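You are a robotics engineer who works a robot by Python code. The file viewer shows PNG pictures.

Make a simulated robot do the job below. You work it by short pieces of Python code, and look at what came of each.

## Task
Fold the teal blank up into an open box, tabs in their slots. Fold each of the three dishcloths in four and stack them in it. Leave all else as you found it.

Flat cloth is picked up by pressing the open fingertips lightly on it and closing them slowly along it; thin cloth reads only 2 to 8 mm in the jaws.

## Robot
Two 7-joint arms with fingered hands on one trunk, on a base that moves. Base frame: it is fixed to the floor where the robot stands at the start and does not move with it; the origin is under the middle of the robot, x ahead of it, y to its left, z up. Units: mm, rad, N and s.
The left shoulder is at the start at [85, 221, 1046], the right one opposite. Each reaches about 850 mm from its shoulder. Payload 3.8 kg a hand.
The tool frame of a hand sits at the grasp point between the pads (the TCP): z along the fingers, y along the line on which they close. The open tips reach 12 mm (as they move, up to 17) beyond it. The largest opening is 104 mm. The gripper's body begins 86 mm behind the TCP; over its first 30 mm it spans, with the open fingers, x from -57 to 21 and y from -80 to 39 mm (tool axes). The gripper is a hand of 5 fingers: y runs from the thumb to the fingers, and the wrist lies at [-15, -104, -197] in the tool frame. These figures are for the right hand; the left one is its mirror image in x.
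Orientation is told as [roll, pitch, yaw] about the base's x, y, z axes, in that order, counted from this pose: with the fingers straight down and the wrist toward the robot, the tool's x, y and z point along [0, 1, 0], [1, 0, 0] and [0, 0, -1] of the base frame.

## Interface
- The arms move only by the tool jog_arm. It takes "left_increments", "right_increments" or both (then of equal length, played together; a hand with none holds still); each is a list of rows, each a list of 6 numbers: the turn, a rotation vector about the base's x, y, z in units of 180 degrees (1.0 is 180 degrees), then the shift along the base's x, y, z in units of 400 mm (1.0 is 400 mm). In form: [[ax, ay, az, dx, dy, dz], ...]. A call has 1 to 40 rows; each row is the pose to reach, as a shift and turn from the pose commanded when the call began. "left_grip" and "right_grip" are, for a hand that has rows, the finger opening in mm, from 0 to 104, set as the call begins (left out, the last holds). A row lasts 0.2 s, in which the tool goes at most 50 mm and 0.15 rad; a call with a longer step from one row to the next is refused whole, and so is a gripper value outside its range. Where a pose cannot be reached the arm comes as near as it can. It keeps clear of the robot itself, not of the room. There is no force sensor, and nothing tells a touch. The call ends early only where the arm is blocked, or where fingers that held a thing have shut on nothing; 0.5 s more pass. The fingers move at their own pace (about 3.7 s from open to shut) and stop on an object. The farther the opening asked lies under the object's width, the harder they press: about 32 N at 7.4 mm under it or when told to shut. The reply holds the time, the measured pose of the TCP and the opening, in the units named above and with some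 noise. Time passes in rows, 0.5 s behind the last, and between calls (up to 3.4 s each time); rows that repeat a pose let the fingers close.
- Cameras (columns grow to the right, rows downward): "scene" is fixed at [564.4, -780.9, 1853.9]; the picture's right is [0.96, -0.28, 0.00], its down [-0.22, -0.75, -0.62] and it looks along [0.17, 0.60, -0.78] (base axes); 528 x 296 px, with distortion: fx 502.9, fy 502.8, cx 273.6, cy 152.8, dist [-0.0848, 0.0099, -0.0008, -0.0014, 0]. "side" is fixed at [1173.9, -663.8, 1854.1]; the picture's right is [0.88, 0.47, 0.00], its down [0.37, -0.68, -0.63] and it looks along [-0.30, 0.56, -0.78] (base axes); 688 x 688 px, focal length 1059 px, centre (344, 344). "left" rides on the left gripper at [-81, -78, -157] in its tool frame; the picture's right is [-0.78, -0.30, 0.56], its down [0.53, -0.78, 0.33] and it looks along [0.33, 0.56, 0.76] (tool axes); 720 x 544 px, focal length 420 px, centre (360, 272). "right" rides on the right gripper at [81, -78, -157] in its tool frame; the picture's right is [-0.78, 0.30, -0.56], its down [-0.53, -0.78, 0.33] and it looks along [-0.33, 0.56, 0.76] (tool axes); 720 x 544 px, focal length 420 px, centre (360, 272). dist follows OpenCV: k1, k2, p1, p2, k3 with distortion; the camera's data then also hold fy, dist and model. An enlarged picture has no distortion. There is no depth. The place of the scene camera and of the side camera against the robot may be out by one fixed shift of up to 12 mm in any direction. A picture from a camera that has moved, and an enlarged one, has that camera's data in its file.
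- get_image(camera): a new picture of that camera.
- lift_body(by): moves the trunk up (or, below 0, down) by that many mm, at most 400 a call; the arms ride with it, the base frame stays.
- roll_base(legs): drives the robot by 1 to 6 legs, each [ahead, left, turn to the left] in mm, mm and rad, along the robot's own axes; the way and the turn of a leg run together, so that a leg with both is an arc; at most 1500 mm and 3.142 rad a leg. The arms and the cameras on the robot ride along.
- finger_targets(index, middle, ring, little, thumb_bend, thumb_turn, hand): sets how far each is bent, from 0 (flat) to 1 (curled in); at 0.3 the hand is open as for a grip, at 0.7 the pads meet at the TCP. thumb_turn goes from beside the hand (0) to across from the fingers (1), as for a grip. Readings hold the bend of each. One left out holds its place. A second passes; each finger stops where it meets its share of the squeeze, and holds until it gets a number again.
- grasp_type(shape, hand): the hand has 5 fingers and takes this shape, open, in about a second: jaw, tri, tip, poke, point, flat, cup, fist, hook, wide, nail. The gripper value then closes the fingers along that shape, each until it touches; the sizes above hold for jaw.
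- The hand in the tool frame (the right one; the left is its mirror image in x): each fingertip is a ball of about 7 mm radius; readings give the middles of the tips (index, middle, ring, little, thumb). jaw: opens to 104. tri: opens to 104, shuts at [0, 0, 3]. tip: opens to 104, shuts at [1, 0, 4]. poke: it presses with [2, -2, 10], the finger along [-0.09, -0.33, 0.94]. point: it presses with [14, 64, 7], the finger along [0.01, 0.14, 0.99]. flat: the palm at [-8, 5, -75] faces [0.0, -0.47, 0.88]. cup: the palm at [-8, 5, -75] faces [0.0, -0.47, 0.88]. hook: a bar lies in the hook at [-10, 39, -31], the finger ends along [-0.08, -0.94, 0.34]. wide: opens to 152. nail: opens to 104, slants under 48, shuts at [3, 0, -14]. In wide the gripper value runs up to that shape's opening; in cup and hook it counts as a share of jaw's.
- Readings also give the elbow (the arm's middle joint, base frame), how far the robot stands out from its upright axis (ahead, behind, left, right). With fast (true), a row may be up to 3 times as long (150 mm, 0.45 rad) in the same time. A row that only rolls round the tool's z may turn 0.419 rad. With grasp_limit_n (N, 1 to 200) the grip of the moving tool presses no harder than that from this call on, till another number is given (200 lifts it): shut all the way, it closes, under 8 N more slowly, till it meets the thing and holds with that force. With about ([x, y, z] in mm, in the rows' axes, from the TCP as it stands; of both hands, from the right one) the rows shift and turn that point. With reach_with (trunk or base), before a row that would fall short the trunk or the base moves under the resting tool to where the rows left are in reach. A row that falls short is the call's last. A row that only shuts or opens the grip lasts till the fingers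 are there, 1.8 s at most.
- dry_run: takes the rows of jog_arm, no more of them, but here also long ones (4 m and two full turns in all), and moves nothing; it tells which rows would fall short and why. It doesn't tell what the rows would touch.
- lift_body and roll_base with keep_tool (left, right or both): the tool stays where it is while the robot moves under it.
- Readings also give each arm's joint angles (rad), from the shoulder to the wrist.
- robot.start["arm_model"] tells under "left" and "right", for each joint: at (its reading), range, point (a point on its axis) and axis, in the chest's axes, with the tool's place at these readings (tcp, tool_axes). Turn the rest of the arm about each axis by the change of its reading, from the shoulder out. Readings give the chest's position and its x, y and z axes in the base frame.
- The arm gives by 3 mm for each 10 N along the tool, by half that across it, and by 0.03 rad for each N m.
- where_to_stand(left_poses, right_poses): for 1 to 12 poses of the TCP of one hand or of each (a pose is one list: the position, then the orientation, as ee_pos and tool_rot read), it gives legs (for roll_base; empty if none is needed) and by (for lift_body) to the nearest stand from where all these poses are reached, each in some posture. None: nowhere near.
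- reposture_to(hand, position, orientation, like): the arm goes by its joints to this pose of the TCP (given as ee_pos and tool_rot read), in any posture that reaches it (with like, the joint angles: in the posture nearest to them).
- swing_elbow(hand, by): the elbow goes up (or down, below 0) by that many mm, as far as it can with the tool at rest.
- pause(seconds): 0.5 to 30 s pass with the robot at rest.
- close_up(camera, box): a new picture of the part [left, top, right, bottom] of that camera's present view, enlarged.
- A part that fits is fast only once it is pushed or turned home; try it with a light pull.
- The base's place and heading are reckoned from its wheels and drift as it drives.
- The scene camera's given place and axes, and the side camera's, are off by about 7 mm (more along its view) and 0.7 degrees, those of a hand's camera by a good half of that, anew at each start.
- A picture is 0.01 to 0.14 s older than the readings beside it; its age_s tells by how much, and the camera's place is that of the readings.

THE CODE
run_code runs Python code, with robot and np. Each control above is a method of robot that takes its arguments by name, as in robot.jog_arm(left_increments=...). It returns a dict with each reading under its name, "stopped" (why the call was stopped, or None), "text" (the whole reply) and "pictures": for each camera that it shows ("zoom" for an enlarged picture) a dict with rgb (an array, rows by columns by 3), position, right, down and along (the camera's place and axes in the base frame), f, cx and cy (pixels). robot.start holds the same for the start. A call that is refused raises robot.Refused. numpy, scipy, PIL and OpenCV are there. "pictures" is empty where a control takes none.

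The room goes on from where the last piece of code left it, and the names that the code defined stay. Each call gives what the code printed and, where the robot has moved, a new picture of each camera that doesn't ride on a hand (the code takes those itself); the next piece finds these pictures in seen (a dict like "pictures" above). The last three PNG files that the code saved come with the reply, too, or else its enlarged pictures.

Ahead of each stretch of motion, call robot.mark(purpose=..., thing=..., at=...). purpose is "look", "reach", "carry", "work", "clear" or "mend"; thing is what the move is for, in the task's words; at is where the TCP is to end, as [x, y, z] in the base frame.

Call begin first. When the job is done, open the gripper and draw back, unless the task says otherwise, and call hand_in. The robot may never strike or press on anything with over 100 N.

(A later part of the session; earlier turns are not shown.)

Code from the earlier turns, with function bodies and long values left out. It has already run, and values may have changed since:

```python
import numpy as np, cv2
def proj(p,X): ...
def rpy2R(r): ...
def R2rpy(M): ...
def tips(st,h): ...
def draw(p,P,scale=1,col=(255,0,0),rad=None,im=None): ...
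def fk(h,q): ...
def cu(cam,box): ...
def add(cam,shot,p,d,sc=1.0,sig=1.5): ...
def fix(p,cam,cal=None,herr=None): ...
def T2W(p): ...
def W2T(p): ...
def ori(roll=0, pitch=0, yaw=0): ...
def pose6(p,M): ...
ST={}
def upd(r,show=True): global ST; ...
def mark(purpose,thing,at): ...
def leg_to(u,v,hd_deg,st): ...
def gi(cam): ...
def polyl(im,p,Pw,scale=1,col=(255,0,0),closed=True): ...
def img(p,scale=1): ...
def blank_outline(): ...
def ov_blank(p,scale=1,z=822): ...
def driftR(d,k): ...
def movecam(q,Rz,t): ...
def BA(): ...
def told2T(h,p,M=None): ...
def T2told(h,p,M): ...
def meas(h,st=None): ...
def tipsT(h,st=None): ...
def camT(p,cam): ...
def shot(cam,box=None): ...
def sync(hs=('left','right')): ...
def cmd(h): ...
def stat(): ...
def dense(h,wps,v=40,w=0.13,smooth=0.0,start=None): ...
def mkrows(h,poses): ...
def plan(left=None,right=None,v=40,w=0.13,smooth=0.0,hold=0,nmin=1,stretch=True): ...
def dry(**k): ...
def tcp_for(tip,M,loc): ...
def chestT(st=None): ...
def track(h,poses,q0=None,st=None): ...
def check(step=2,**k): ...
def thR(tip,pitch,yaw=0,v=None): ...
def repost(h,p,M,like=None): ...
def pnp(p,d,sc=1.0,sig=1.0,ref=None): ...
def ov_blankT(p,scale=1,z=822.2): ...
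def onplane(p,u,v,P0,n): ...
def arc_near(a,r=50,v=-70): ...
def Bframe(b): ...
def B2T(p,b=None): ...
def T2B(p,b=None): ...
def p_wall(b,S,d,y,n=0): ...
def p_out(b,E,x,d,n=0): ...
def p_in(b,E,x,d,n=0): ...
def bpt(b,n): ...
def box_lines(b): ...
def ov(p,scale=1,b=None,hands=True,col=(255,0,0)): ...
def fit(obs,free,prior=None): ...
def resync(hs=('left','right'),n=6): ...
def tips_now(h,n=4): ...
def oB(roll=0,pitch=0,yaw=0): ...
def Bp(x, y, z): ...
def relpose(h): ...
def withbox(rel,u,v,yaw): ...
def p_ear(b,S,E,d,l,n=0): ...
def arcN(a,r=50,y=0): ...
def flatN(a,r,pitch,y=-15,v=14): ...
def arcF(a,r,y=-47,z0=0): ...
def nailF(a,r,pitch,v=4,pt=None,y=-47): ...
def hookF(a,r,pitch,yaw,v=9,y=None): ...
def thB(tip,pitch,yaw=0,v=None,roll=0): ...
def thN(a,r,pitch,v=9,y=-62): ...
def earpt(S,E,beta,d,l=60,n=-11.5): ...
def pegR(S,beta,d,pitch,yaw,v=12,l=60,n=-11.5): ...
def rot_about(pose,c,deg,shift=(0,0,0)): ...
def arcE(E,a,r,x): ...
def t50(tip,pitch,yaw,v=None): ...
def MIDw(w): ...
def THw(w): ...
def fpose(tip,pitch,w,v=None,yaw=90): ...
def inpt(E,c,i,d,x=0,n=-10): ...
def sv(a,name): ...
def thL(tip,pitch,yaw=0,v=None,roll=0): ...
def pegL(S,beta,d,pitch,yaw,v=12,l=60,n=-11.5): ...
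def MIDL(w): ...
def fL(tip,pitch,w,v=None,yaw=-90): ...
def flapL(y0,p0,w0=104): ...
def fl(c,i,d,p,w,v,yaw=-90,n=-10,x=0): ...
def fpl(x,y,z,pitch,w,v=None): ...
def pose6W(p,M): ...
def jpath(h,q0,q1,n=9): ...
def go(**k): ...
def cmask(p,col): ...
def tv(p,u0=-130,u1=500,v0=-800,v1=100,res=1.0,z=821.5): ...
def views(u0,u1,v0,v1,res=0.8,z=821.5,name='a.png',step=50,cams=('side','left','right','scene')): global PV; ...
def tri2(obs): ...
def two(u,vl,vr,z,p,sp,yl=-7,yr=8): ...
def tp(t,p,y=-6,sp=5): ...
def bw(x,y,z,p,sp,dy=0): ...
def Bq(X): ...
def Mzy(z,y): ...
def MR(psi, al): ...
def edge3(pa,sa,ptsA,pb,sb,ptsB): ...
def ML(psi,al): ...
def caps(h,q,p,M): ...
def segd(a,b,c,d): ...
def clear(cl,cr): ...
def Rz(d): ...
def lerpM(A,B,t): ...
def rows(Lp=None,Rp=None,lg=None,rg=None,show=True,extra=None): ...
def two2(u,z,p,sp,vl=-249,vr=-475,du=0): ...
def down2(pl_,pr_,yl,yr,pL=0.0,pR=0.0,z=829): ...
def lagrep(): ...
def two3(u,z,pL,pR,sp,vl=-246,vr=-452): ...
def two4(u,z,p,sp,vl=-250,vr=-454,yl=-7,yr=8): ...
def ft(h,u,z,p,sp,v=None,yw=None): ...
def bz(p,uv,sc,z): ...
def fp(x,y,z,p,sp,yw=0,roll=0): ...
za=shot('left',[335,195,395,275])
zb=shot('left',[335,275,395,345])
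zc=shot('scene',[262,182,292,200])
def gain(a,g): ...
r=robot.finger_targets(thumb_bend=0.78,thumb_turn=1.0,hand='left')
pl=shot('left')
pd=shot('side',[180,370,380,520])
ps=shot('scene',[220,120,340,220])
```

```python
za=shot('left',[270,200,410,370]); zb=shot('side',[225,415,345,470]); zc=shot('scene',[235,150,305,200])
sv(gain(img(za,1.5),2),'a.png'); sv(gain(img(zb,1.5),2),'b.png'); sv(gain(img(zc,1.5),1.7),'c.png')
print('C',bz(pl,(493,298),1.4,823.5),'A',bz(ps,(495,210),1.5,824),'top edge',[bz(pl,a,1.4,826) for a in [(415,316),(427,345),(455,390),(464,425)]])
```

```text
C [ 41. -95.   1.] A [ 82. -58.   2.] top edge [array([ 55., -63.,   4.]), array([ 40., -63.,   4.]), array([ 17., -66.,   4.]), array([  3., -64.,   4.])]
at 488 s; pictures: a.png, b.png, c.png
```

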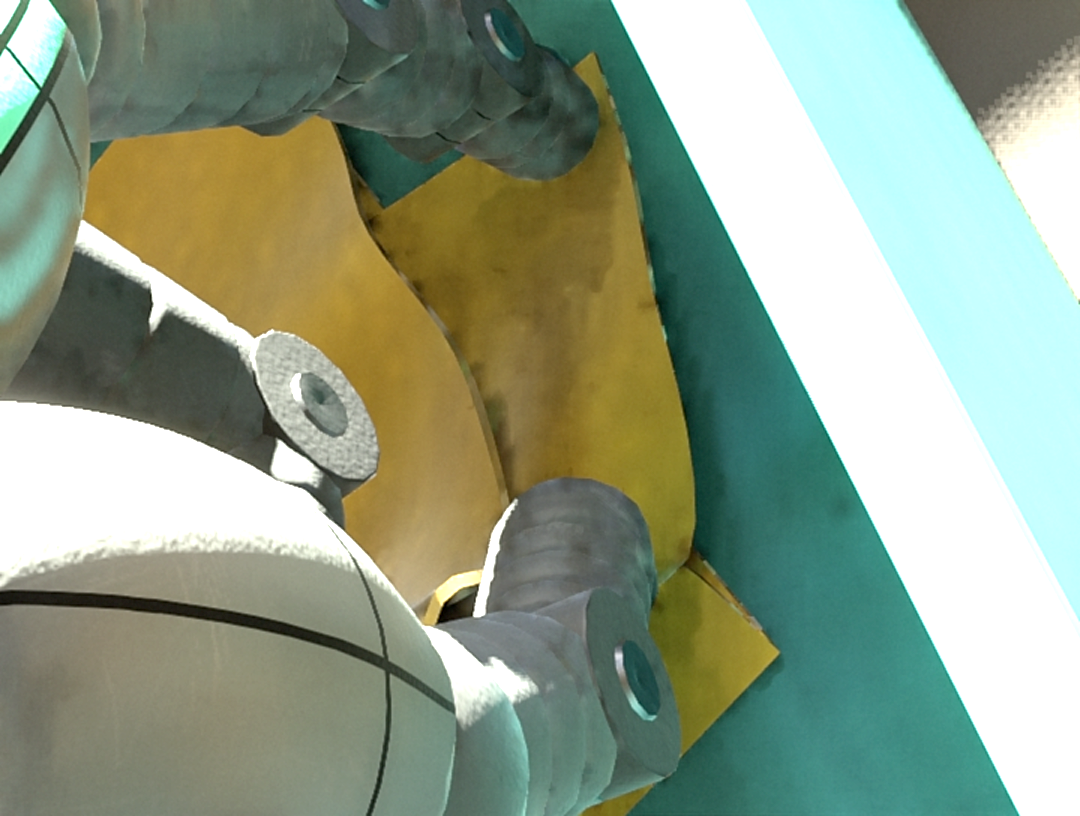

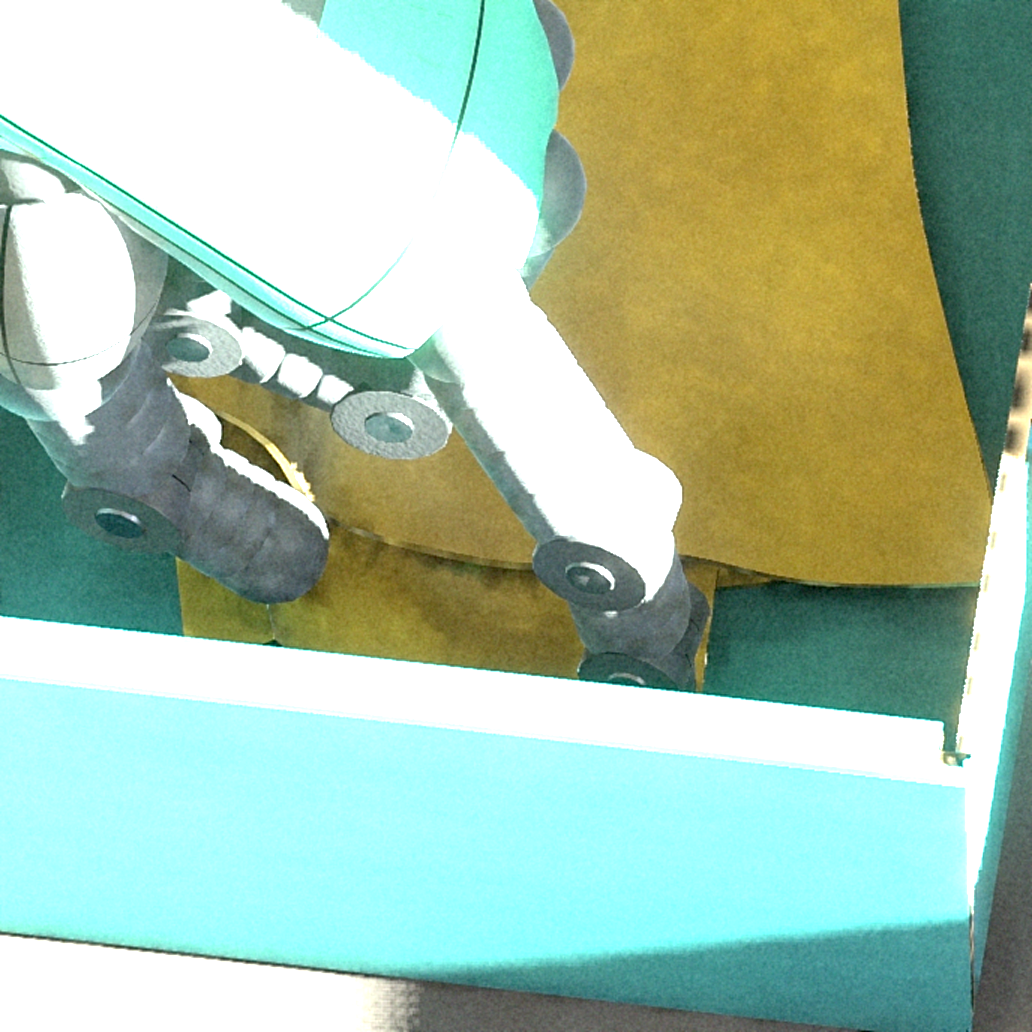

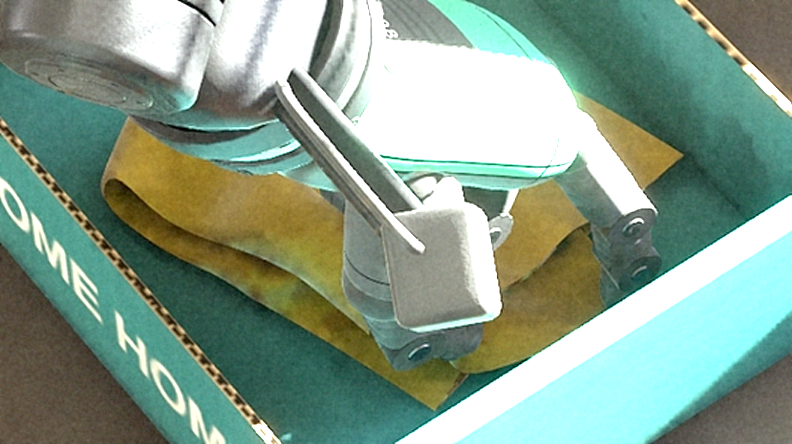

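```python
r=robot.finger_targets(thumb_bend=0.6,hand='left'); upd(r,False)
print(T2B(tipsT('left')[0]).round(1),T2B(tipsT('left')[4]).round(1),np.round(ST['left_fingertips'][4],1),ST['left_bend']); lagrep()
pl=shot('left'); zb=shot('side',[205,395,345,470]); zc=shot('scene',[230,140,310,205])
sv(gain(img(pl,1.4),1.5),'a.png'); sv(gain(img(zb,1.3),1.7),'b.png'); sv(gain(img(zc,1.5),1.5),'c.png')
```

```text
[ 35.8 -88.9   7. ] [-45.4 -74.5  19.3] [ -0.3 -19.2   2.1] [0.28, 1.0, 1.0, 1.0, 0.48, 1.0]
left lag z 1.6 tool rot [-0.1 -0.2  0.1] tips z [829.2 898.2 841.5]
right lag z 0.6 tool rot [0.1 0.4 0. ] tips z [901.7 900.9 902.3]
at 489 s; pictures: scene, side, a.png, b.png, c.png
```

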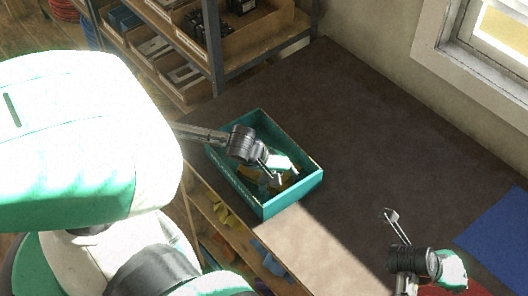

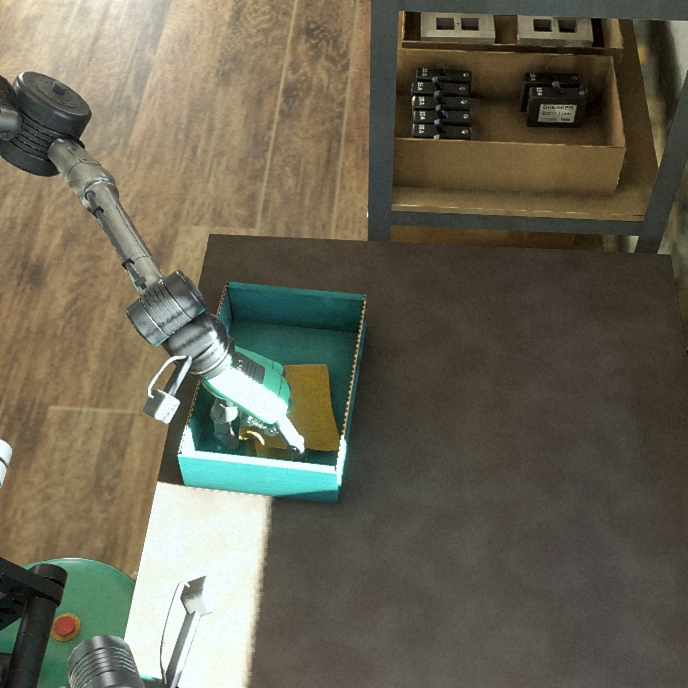

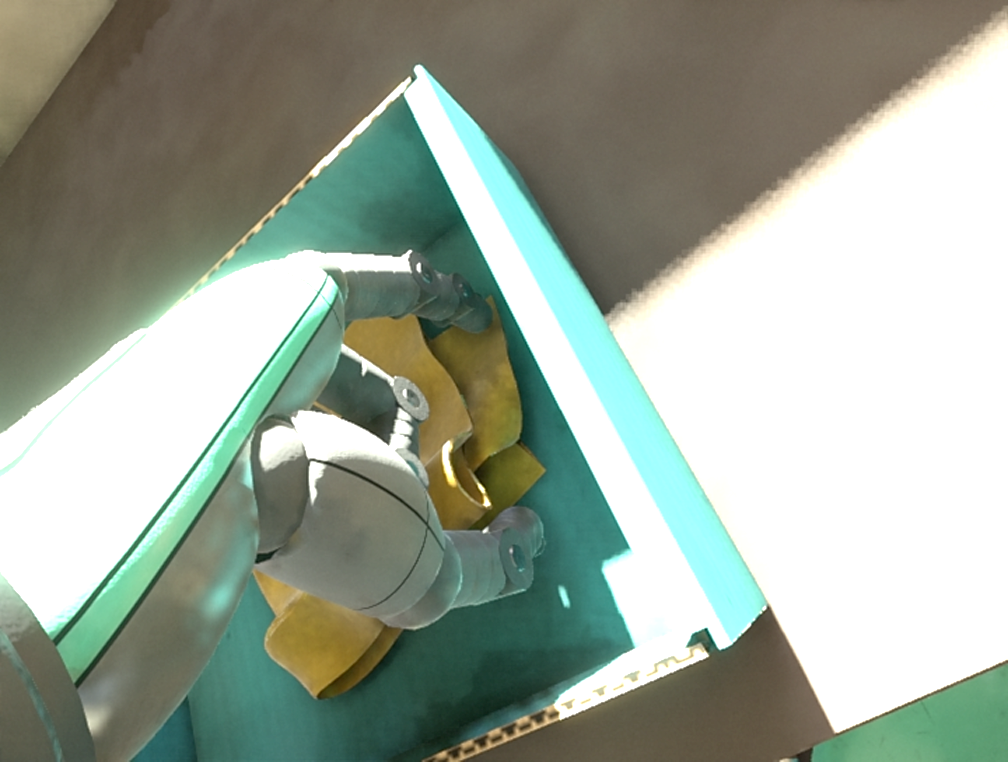

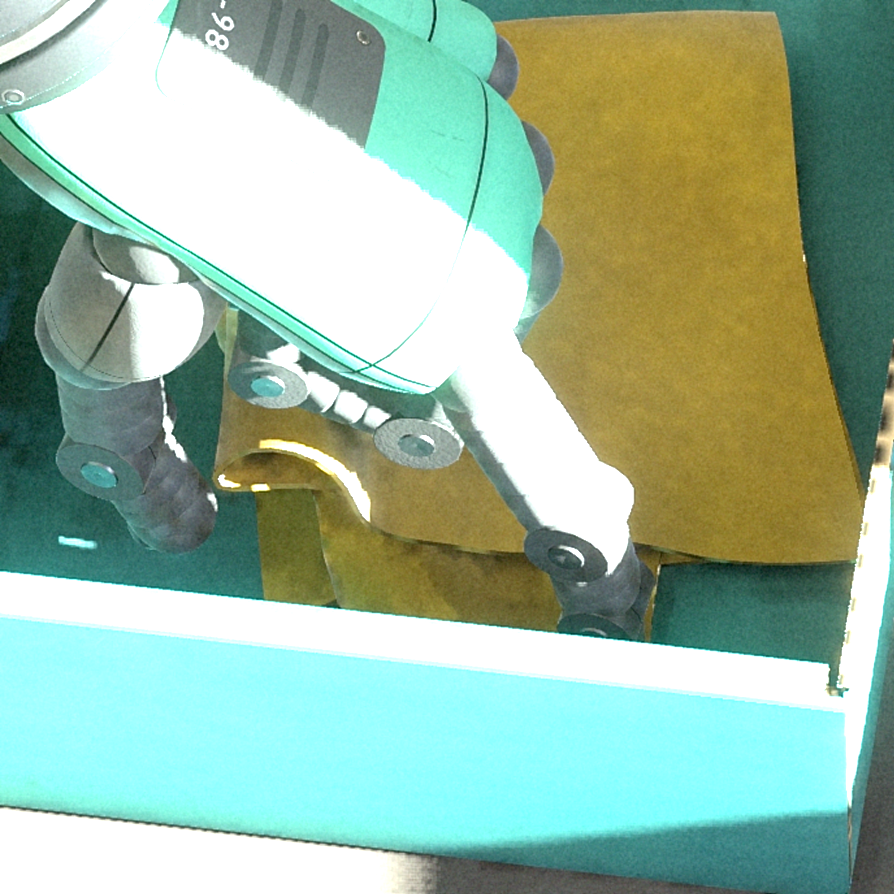

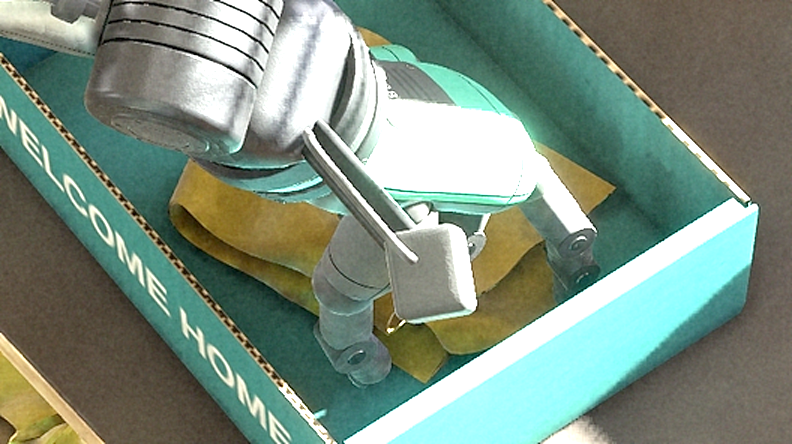

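```python
IDX=np.array([-14.1,62,-0.1])
path=[fp(46,-84,828.3,11,4,10),fp(60,-74,828.3,11,4,19)]
mark('mend','yellow dishcloth',path[-1][0])
r=go(left=path,smooth=0.3,show=False)
lagrep(); print(T2B(tipsT('left')[0]).round(1),T2B(tipsT('left')[4]).round(1))
pl=shot('left'); zb=shot('side',[205,380,355,480]); zc=shot('scene',[230,135,320,205])
sv(gain(img(pl,1.4),1.5),'a.png'); sv(gain(img(zb,1.3),1.7),'b.png'); sv(gain(img(zc,1.5),1.5),'c.png')
```

```text
left lag z 1.9 tool rot [-0.3  0.   0.1] tips z [829.8 899.8 843.2]
right lag z 0.6 tool rot [0.1 0.4 0. ] tips z [901.7 900.9 902.3]
[ 59.9 -72.5   7.6] [-21.5 -87.4  21. ]
at 491 s; pictures: scene, side, a.png, b.png, c.png
```

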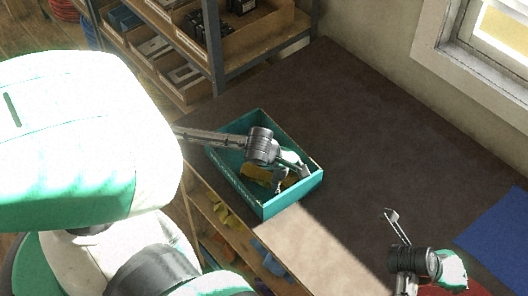

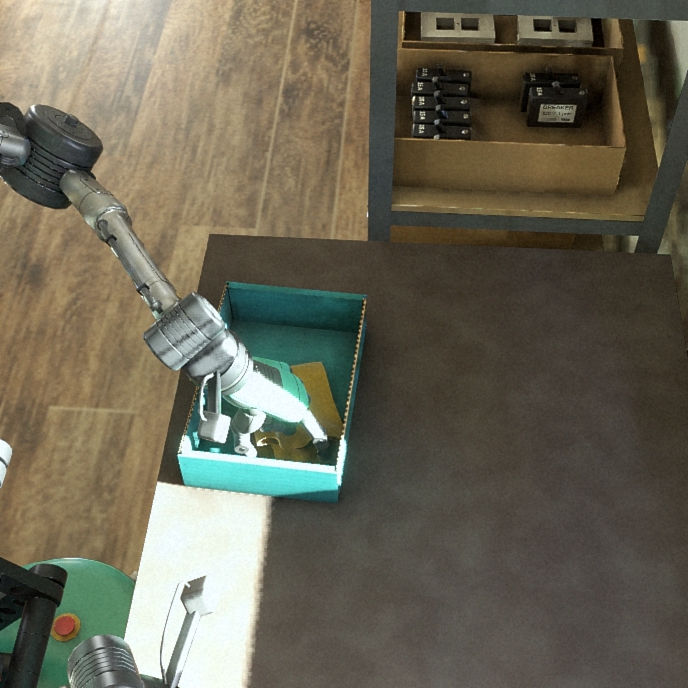

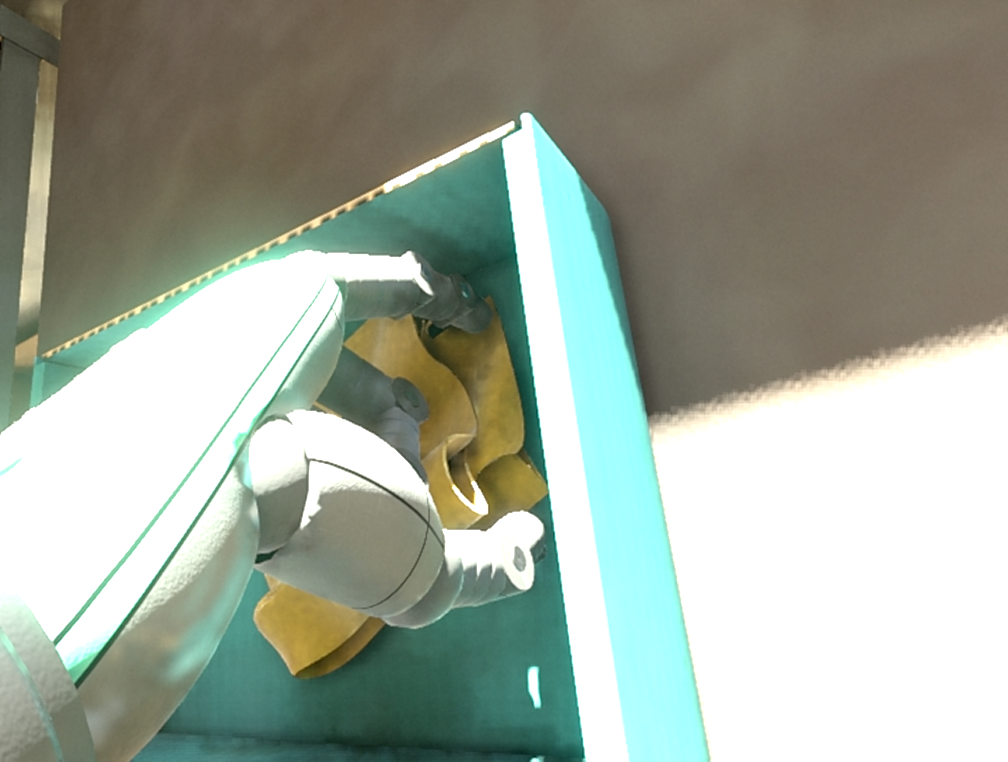

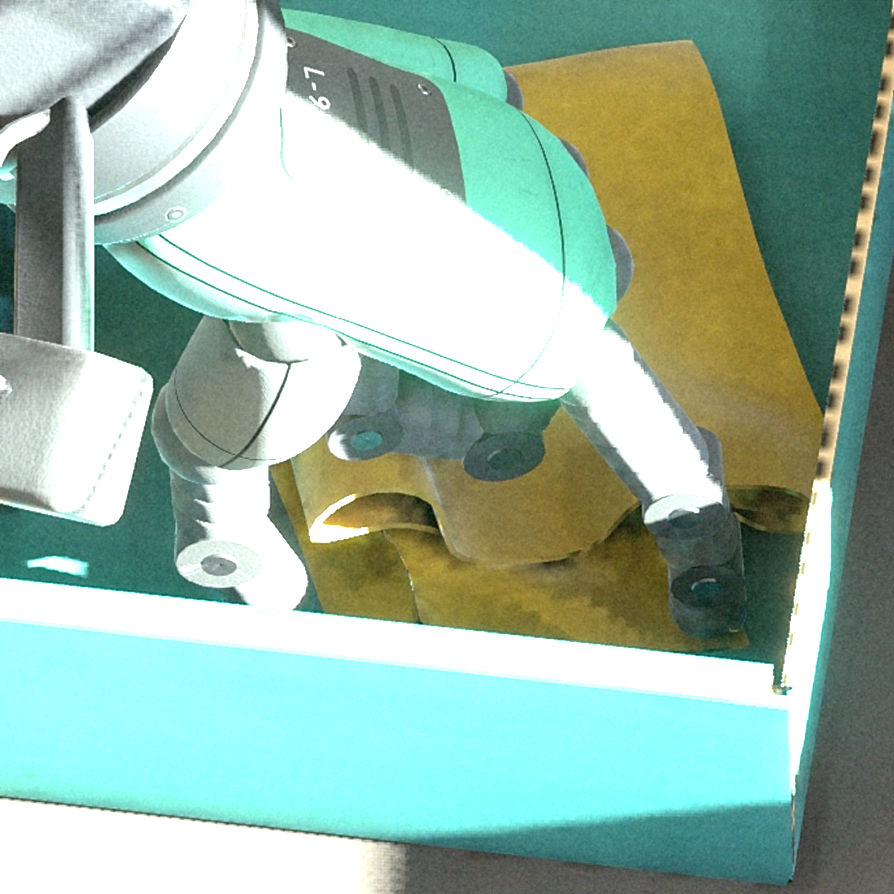

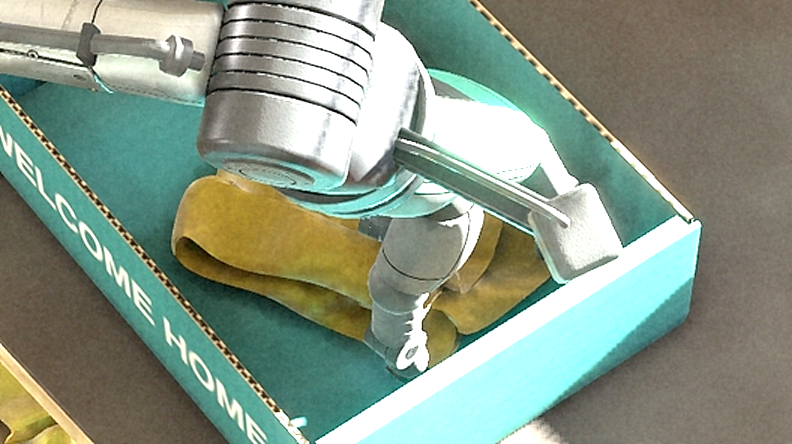

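```python
path=[fp(60,-74,836,11,5,19),fp(58,-73,865,11,12,12),fp(55,-72,885,9,12,0)]
mark('clear','yellow dishcloth',path[-1][0])
r=go(left=path,smooth=0.4,show=False)
pl=shot('left'); zb=shot('side',[205,350,355,480]); zc=shot('scene',[225,130,320,205])
sv(gain(img(pl,1.4),1.5),'a.png'); sv(gain(img(zb,1.3),1.7),'b.png'); sv(gain(img(zc,1.5),1.5),'c.png')
```

```text
at 492 s; pictures: scene, side, a.png, b.png, c.png
```

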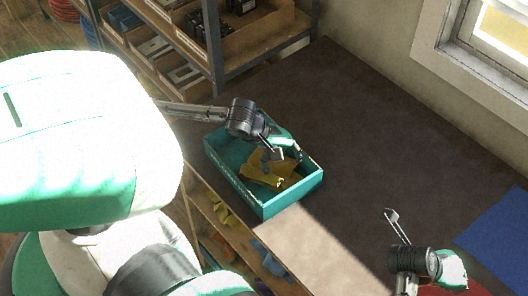

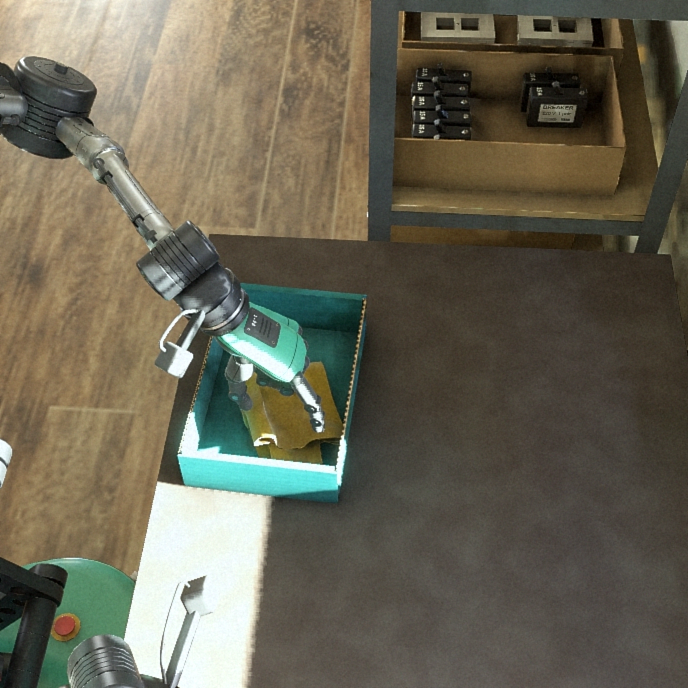

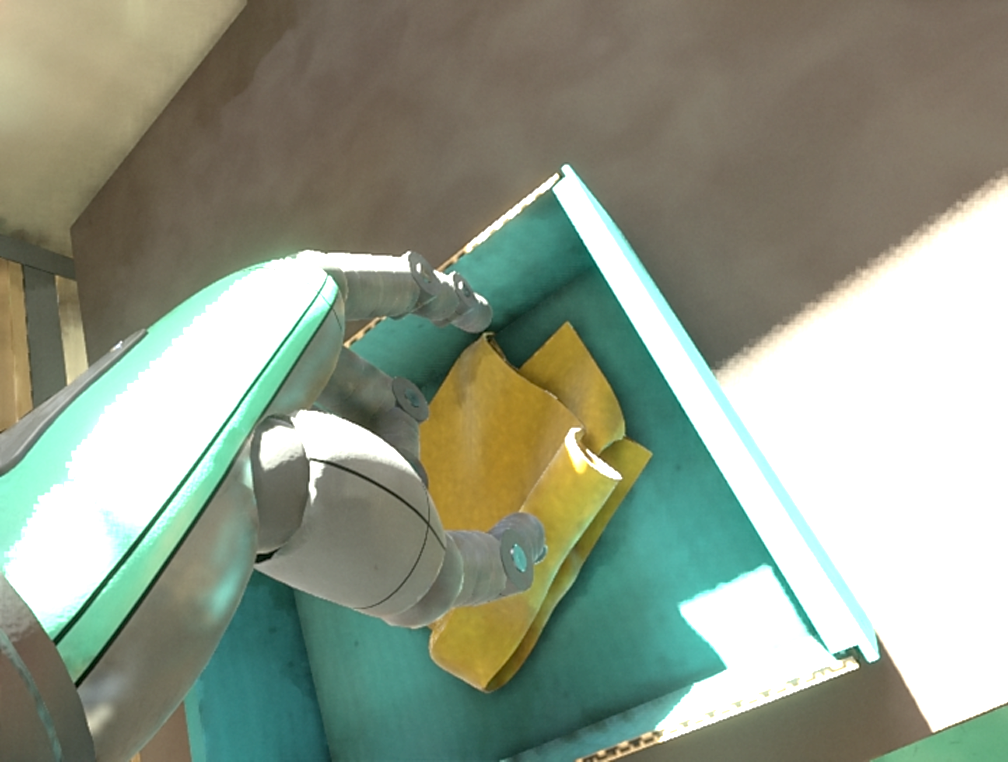

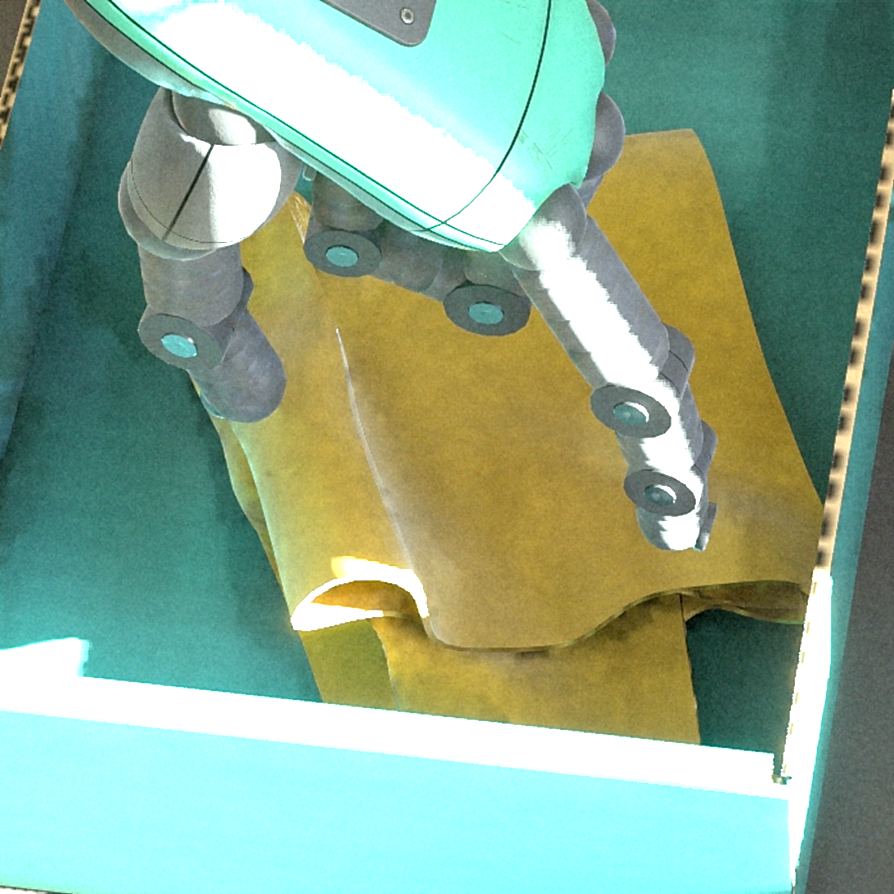

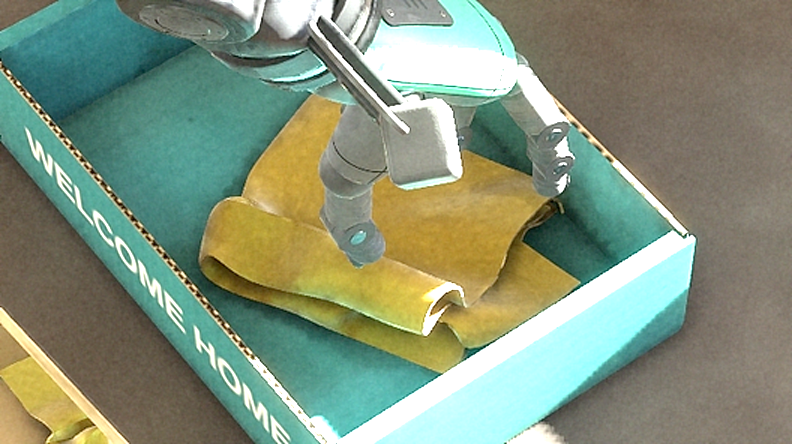

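```python
print('C',bz(pl,(569,322),1.4,823.5),bz(zc,(581,283),1.5,823.5))
for n,a,b in [('A',(486,335),(558,200)),('fold end',(621,478),(426,337)),('near lower',(652,454),(441,373)),('roll left',(487,692),(199,262)),('tube top',(575,430),(455,285)),('valley',(584,428),(467,308))]:
    X,e=tri2([(pl,a,1.4),(zc,b,1.5)]); print(n,T2B(X).round(),e)
X,e=tri2([(pl,(621,478),1.4),(zb,(293,626),1.3)]); print('fold end',T2B(X).round(),e)
print('far-left',bz(zb,(693,129),1.3,832))
za=shot('left',[320,215,480,365]); sv(gain(img(za,1.5),1.7),'a.png')
```

```text
C [ 64. -87.   1.] [ 64. -84.   1.]
A [ 77. -52.  13.] [0.7, 0.7]
fold end [-17. -83.  32.] [0.2, 0.2]
near lower [-13. -93.  14.] [2.4, 2.4]
roll left [-62.  15.  12.] [0.3, 0.3]
tube top [ -1. -82.  54.] [0.7, 0.7]
valley [ 10. -76.  21.] [0.0, 0.0]
fold end [-17. -83.  32.] [0.4, 0.4]
far-left [38. 63. 10.]
at 492 s; pictures: a.png
```

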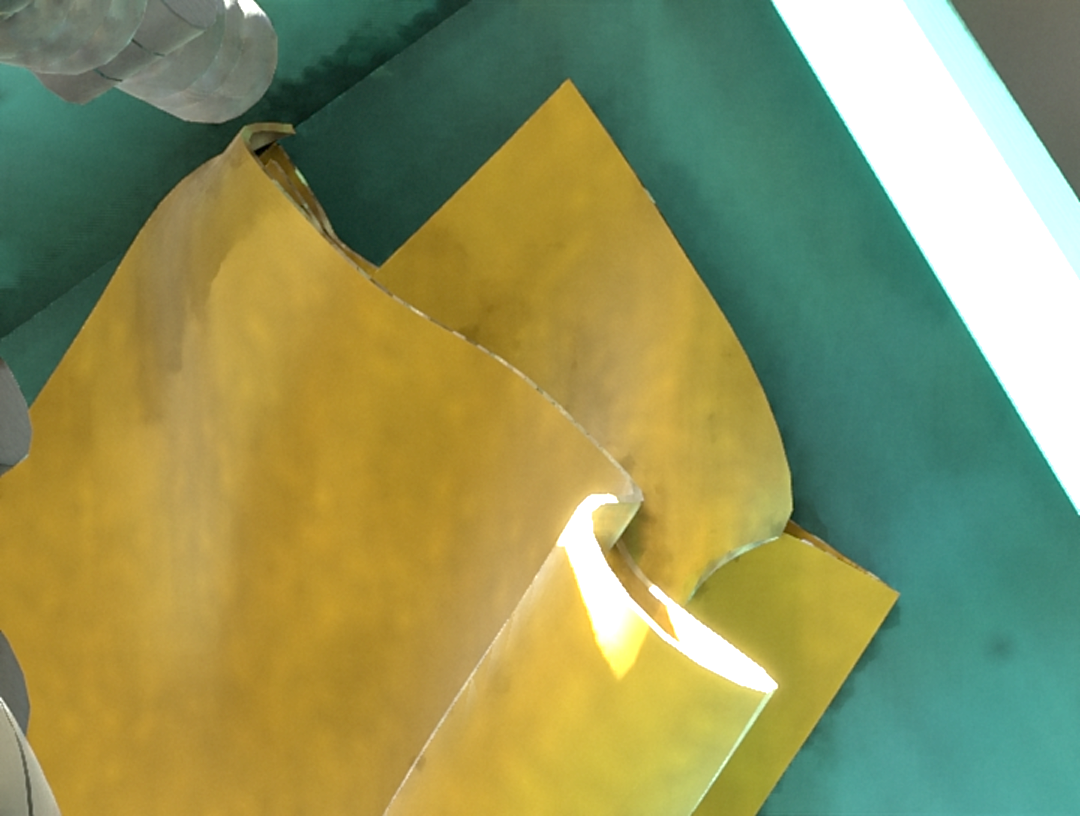

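```python
mark('mend','yellow dishcloth',fp(57,-79,828.3,8,4,-12)[0])
r=robot.finger_targets(thumb_bend=0.9,hand='left'); upd(r,False)
print(np.round(ST['left_fingertips'],1))
IDX=np.array(ST['left_fingertips'][0])
r=go(left=[fp(57,-79,860,8,12,-10),fp(57,-79,836,8,8,-12),fp(57,-79,828.3,8,3,-12)],smooth=0.3,show=False)
lagrep(); print(T2B(tipsT('left')[0]).round(1),T2B(tipsT('left')[4]).round(1))
pl=shot('left'); zb=shot('side',[205,350,355,480]); zc=shot('scene',[225,130,320,205])
sv(gain(img(pl,1.4),1.5),'a.png'); sv(gain(img(zb,1.3),1.7),'b.png'); sv(gain(img(zc,1.5),1.5),'c.png')
```

```text
[[-12.5  62.5   0.5]
 [ 10.6  -6.5 -58. ]
 [ 24.7  -9.1 -62.3]
 [ 37.8  -9.5 -66.6]
 [ -8.2  24.7 -17.6]]
left lag z 0.8 tool rot [-0.1 -0.1  0.1] tips z [829.2 896.6 853.2]
right lag z 0.6 tool rot [0.1 0.4 0. ] tips z [901.7 900.9 902.3]
[ 57.  -79.1   7. ] [ 24.9 -68.   31. ]
at 495 s; pictures: scene, side, a.png, b.png, c.png
```

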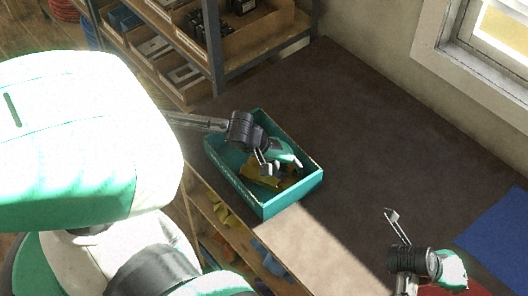

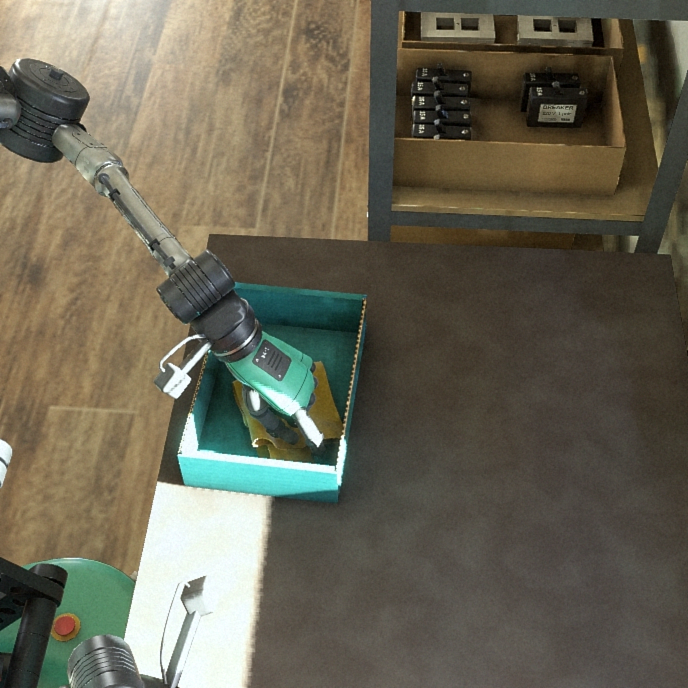

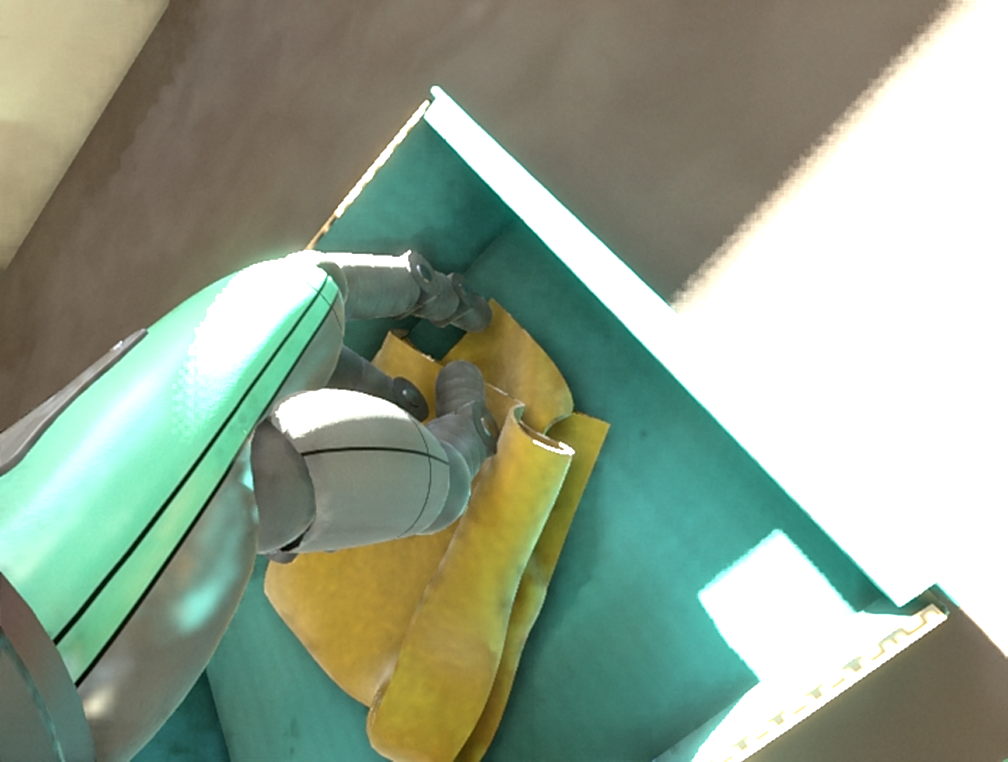

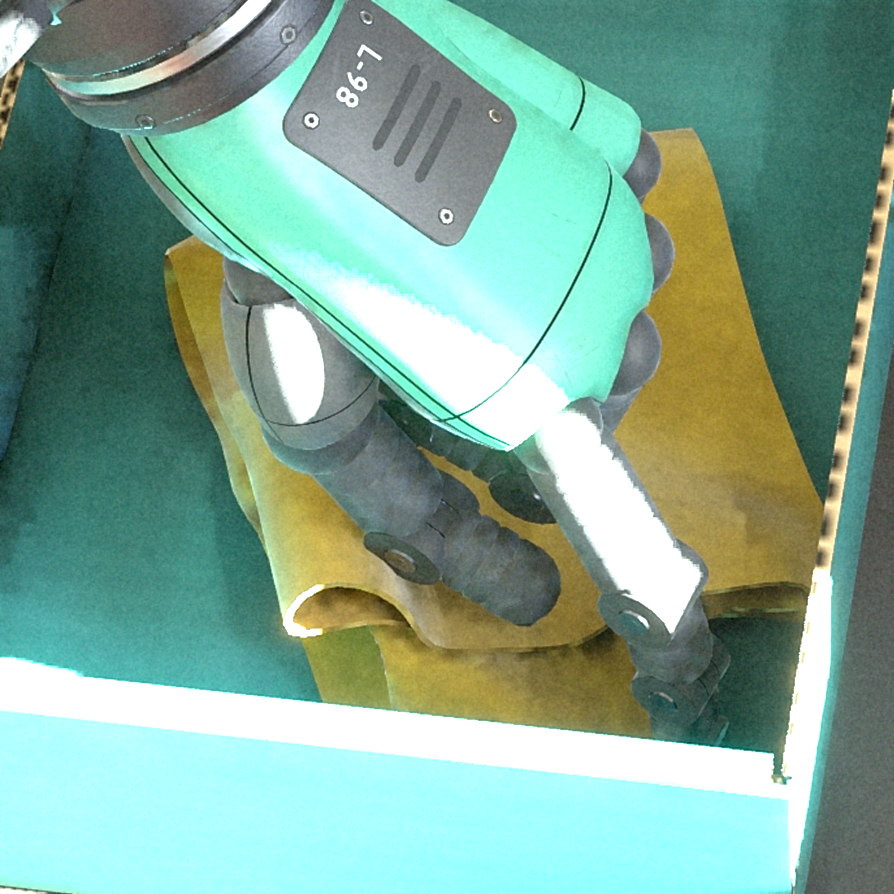

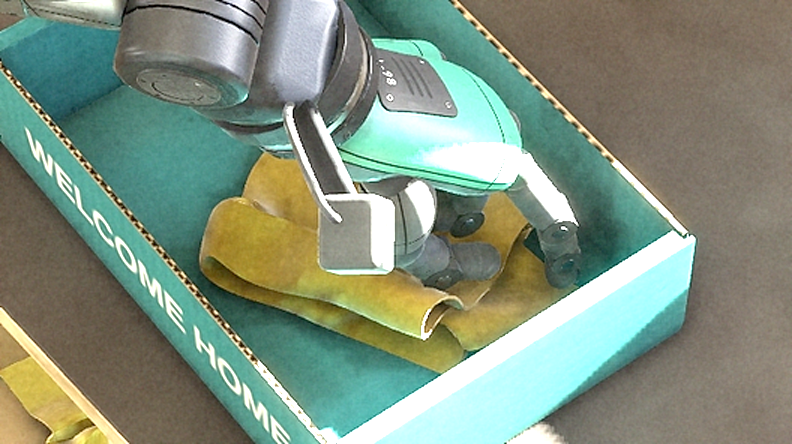

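```python
r=go(left=[fp(57,-79,826.5,6,3,-12)],show=False); lagrep()
r=robot.finger_targets(thumb_bend=0.62,hand='left'); upd(r,False)
lagrep(); print(T2B(tipsT('left')[0]).round(1),T2B(tipsT('left')[4]).round(1))
pl=shot('left'); zb=shot('side',[205,350,355,480]); zc=shot('scene',[225,130,320,205])
sv(gain(img(pl,1.4),1.5),'a.png'); sv(gain(img(zb,1.3),1.7),'b.png'); sv(gain(img(zc,1.5),1.5),'c.png')
```

```text
left lag z 1.8 tool rot [-0.2 -0.2 -0. ] tips z [828.5 893.6 851.2]
right lag z 0.7 tool rot [0.1 0.4 0. ] tips z [901.8 901.  902.4]
left lag z 2.3 tool rot [ 0.  -0.2  0. ] tips z [828.8 894.1 835.5]
right lag z 0.6 tool rot [0.1 0.4 0. ] tips z [901.7 900.9 902.3]
[ 57.4 -79.3   6.6] [-14.4 -51.3  13.3]
at 497 s; pictures: scene, side, a.png, b.png, c.png
```

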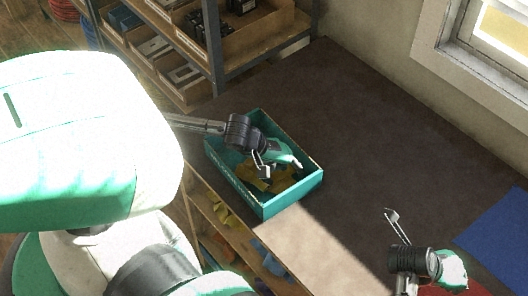

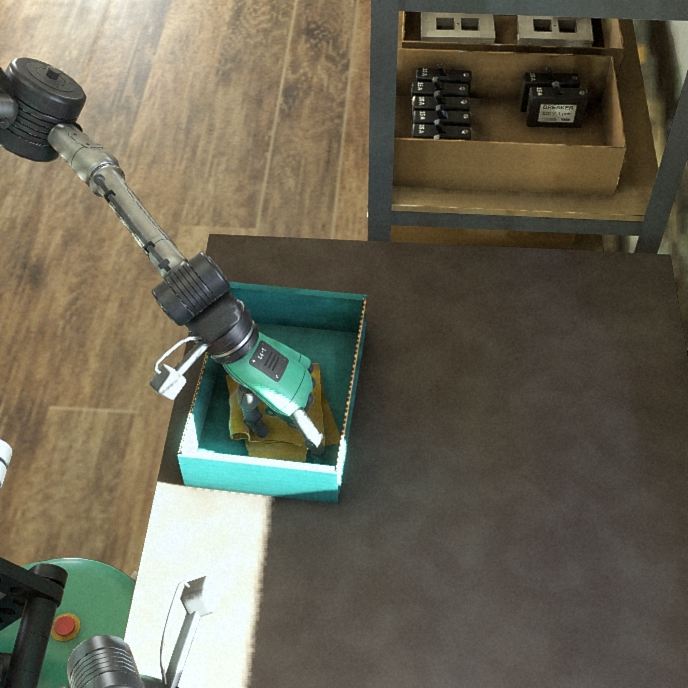

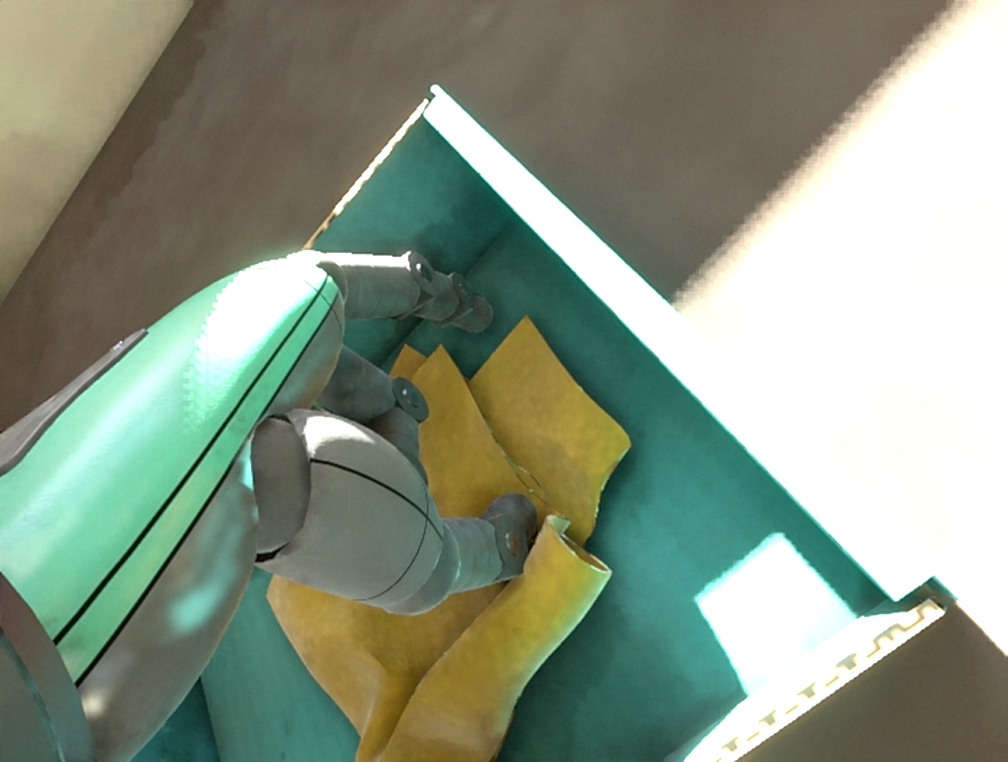

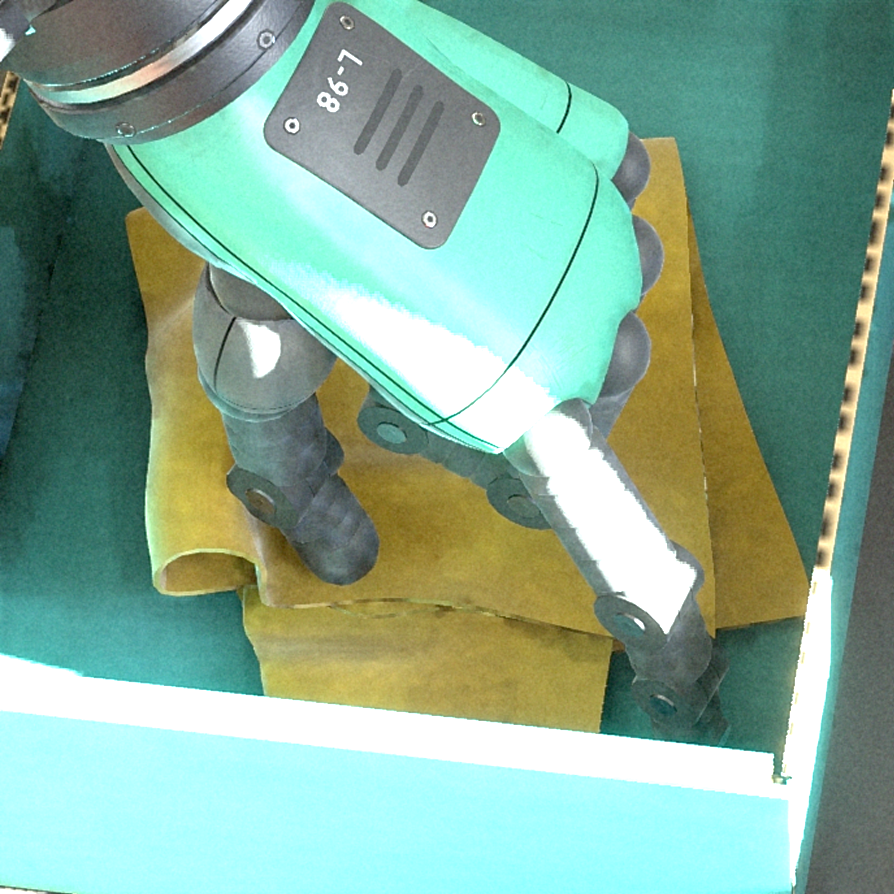

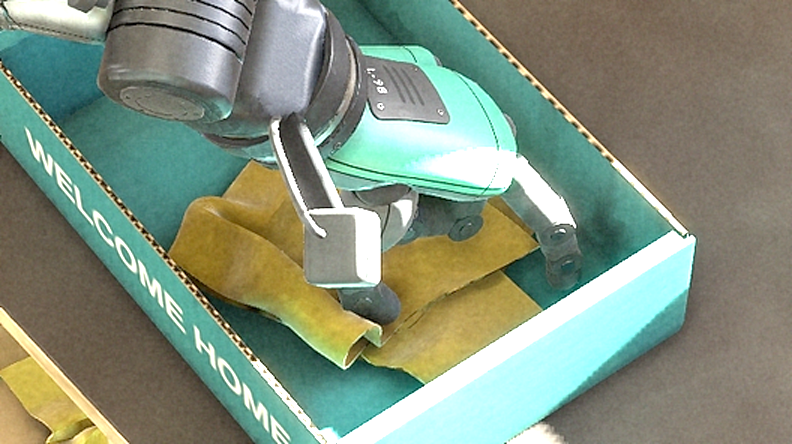

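```python
za=shot('left',[345,280,465,425]); sv(gain(img(za,1.5),2),'a.png')
zd=shot('left',[265,215,415,330]); sv(gain(img(zd,1.5),2),'b.png')
zb=shot('side',[225,425,335,465]); sv(gain(img(zb,1.5),2),'c.png')
print('C',bz(pl,(526,317),1.4,823.5),'A',bz(pl,(441,345),1.4,825),'B',bz(pl,(406,345),1.4,823.5),'kink',bz(pl,(630,440),1.4,826))
```

```text
C [ 44. -94.   1.] A [ 63. -61.   3.] B [ 78. -48.   1.] kink [-18. -94.   4.]
at 497 s; pictures: a.png, b.png, c.png
```

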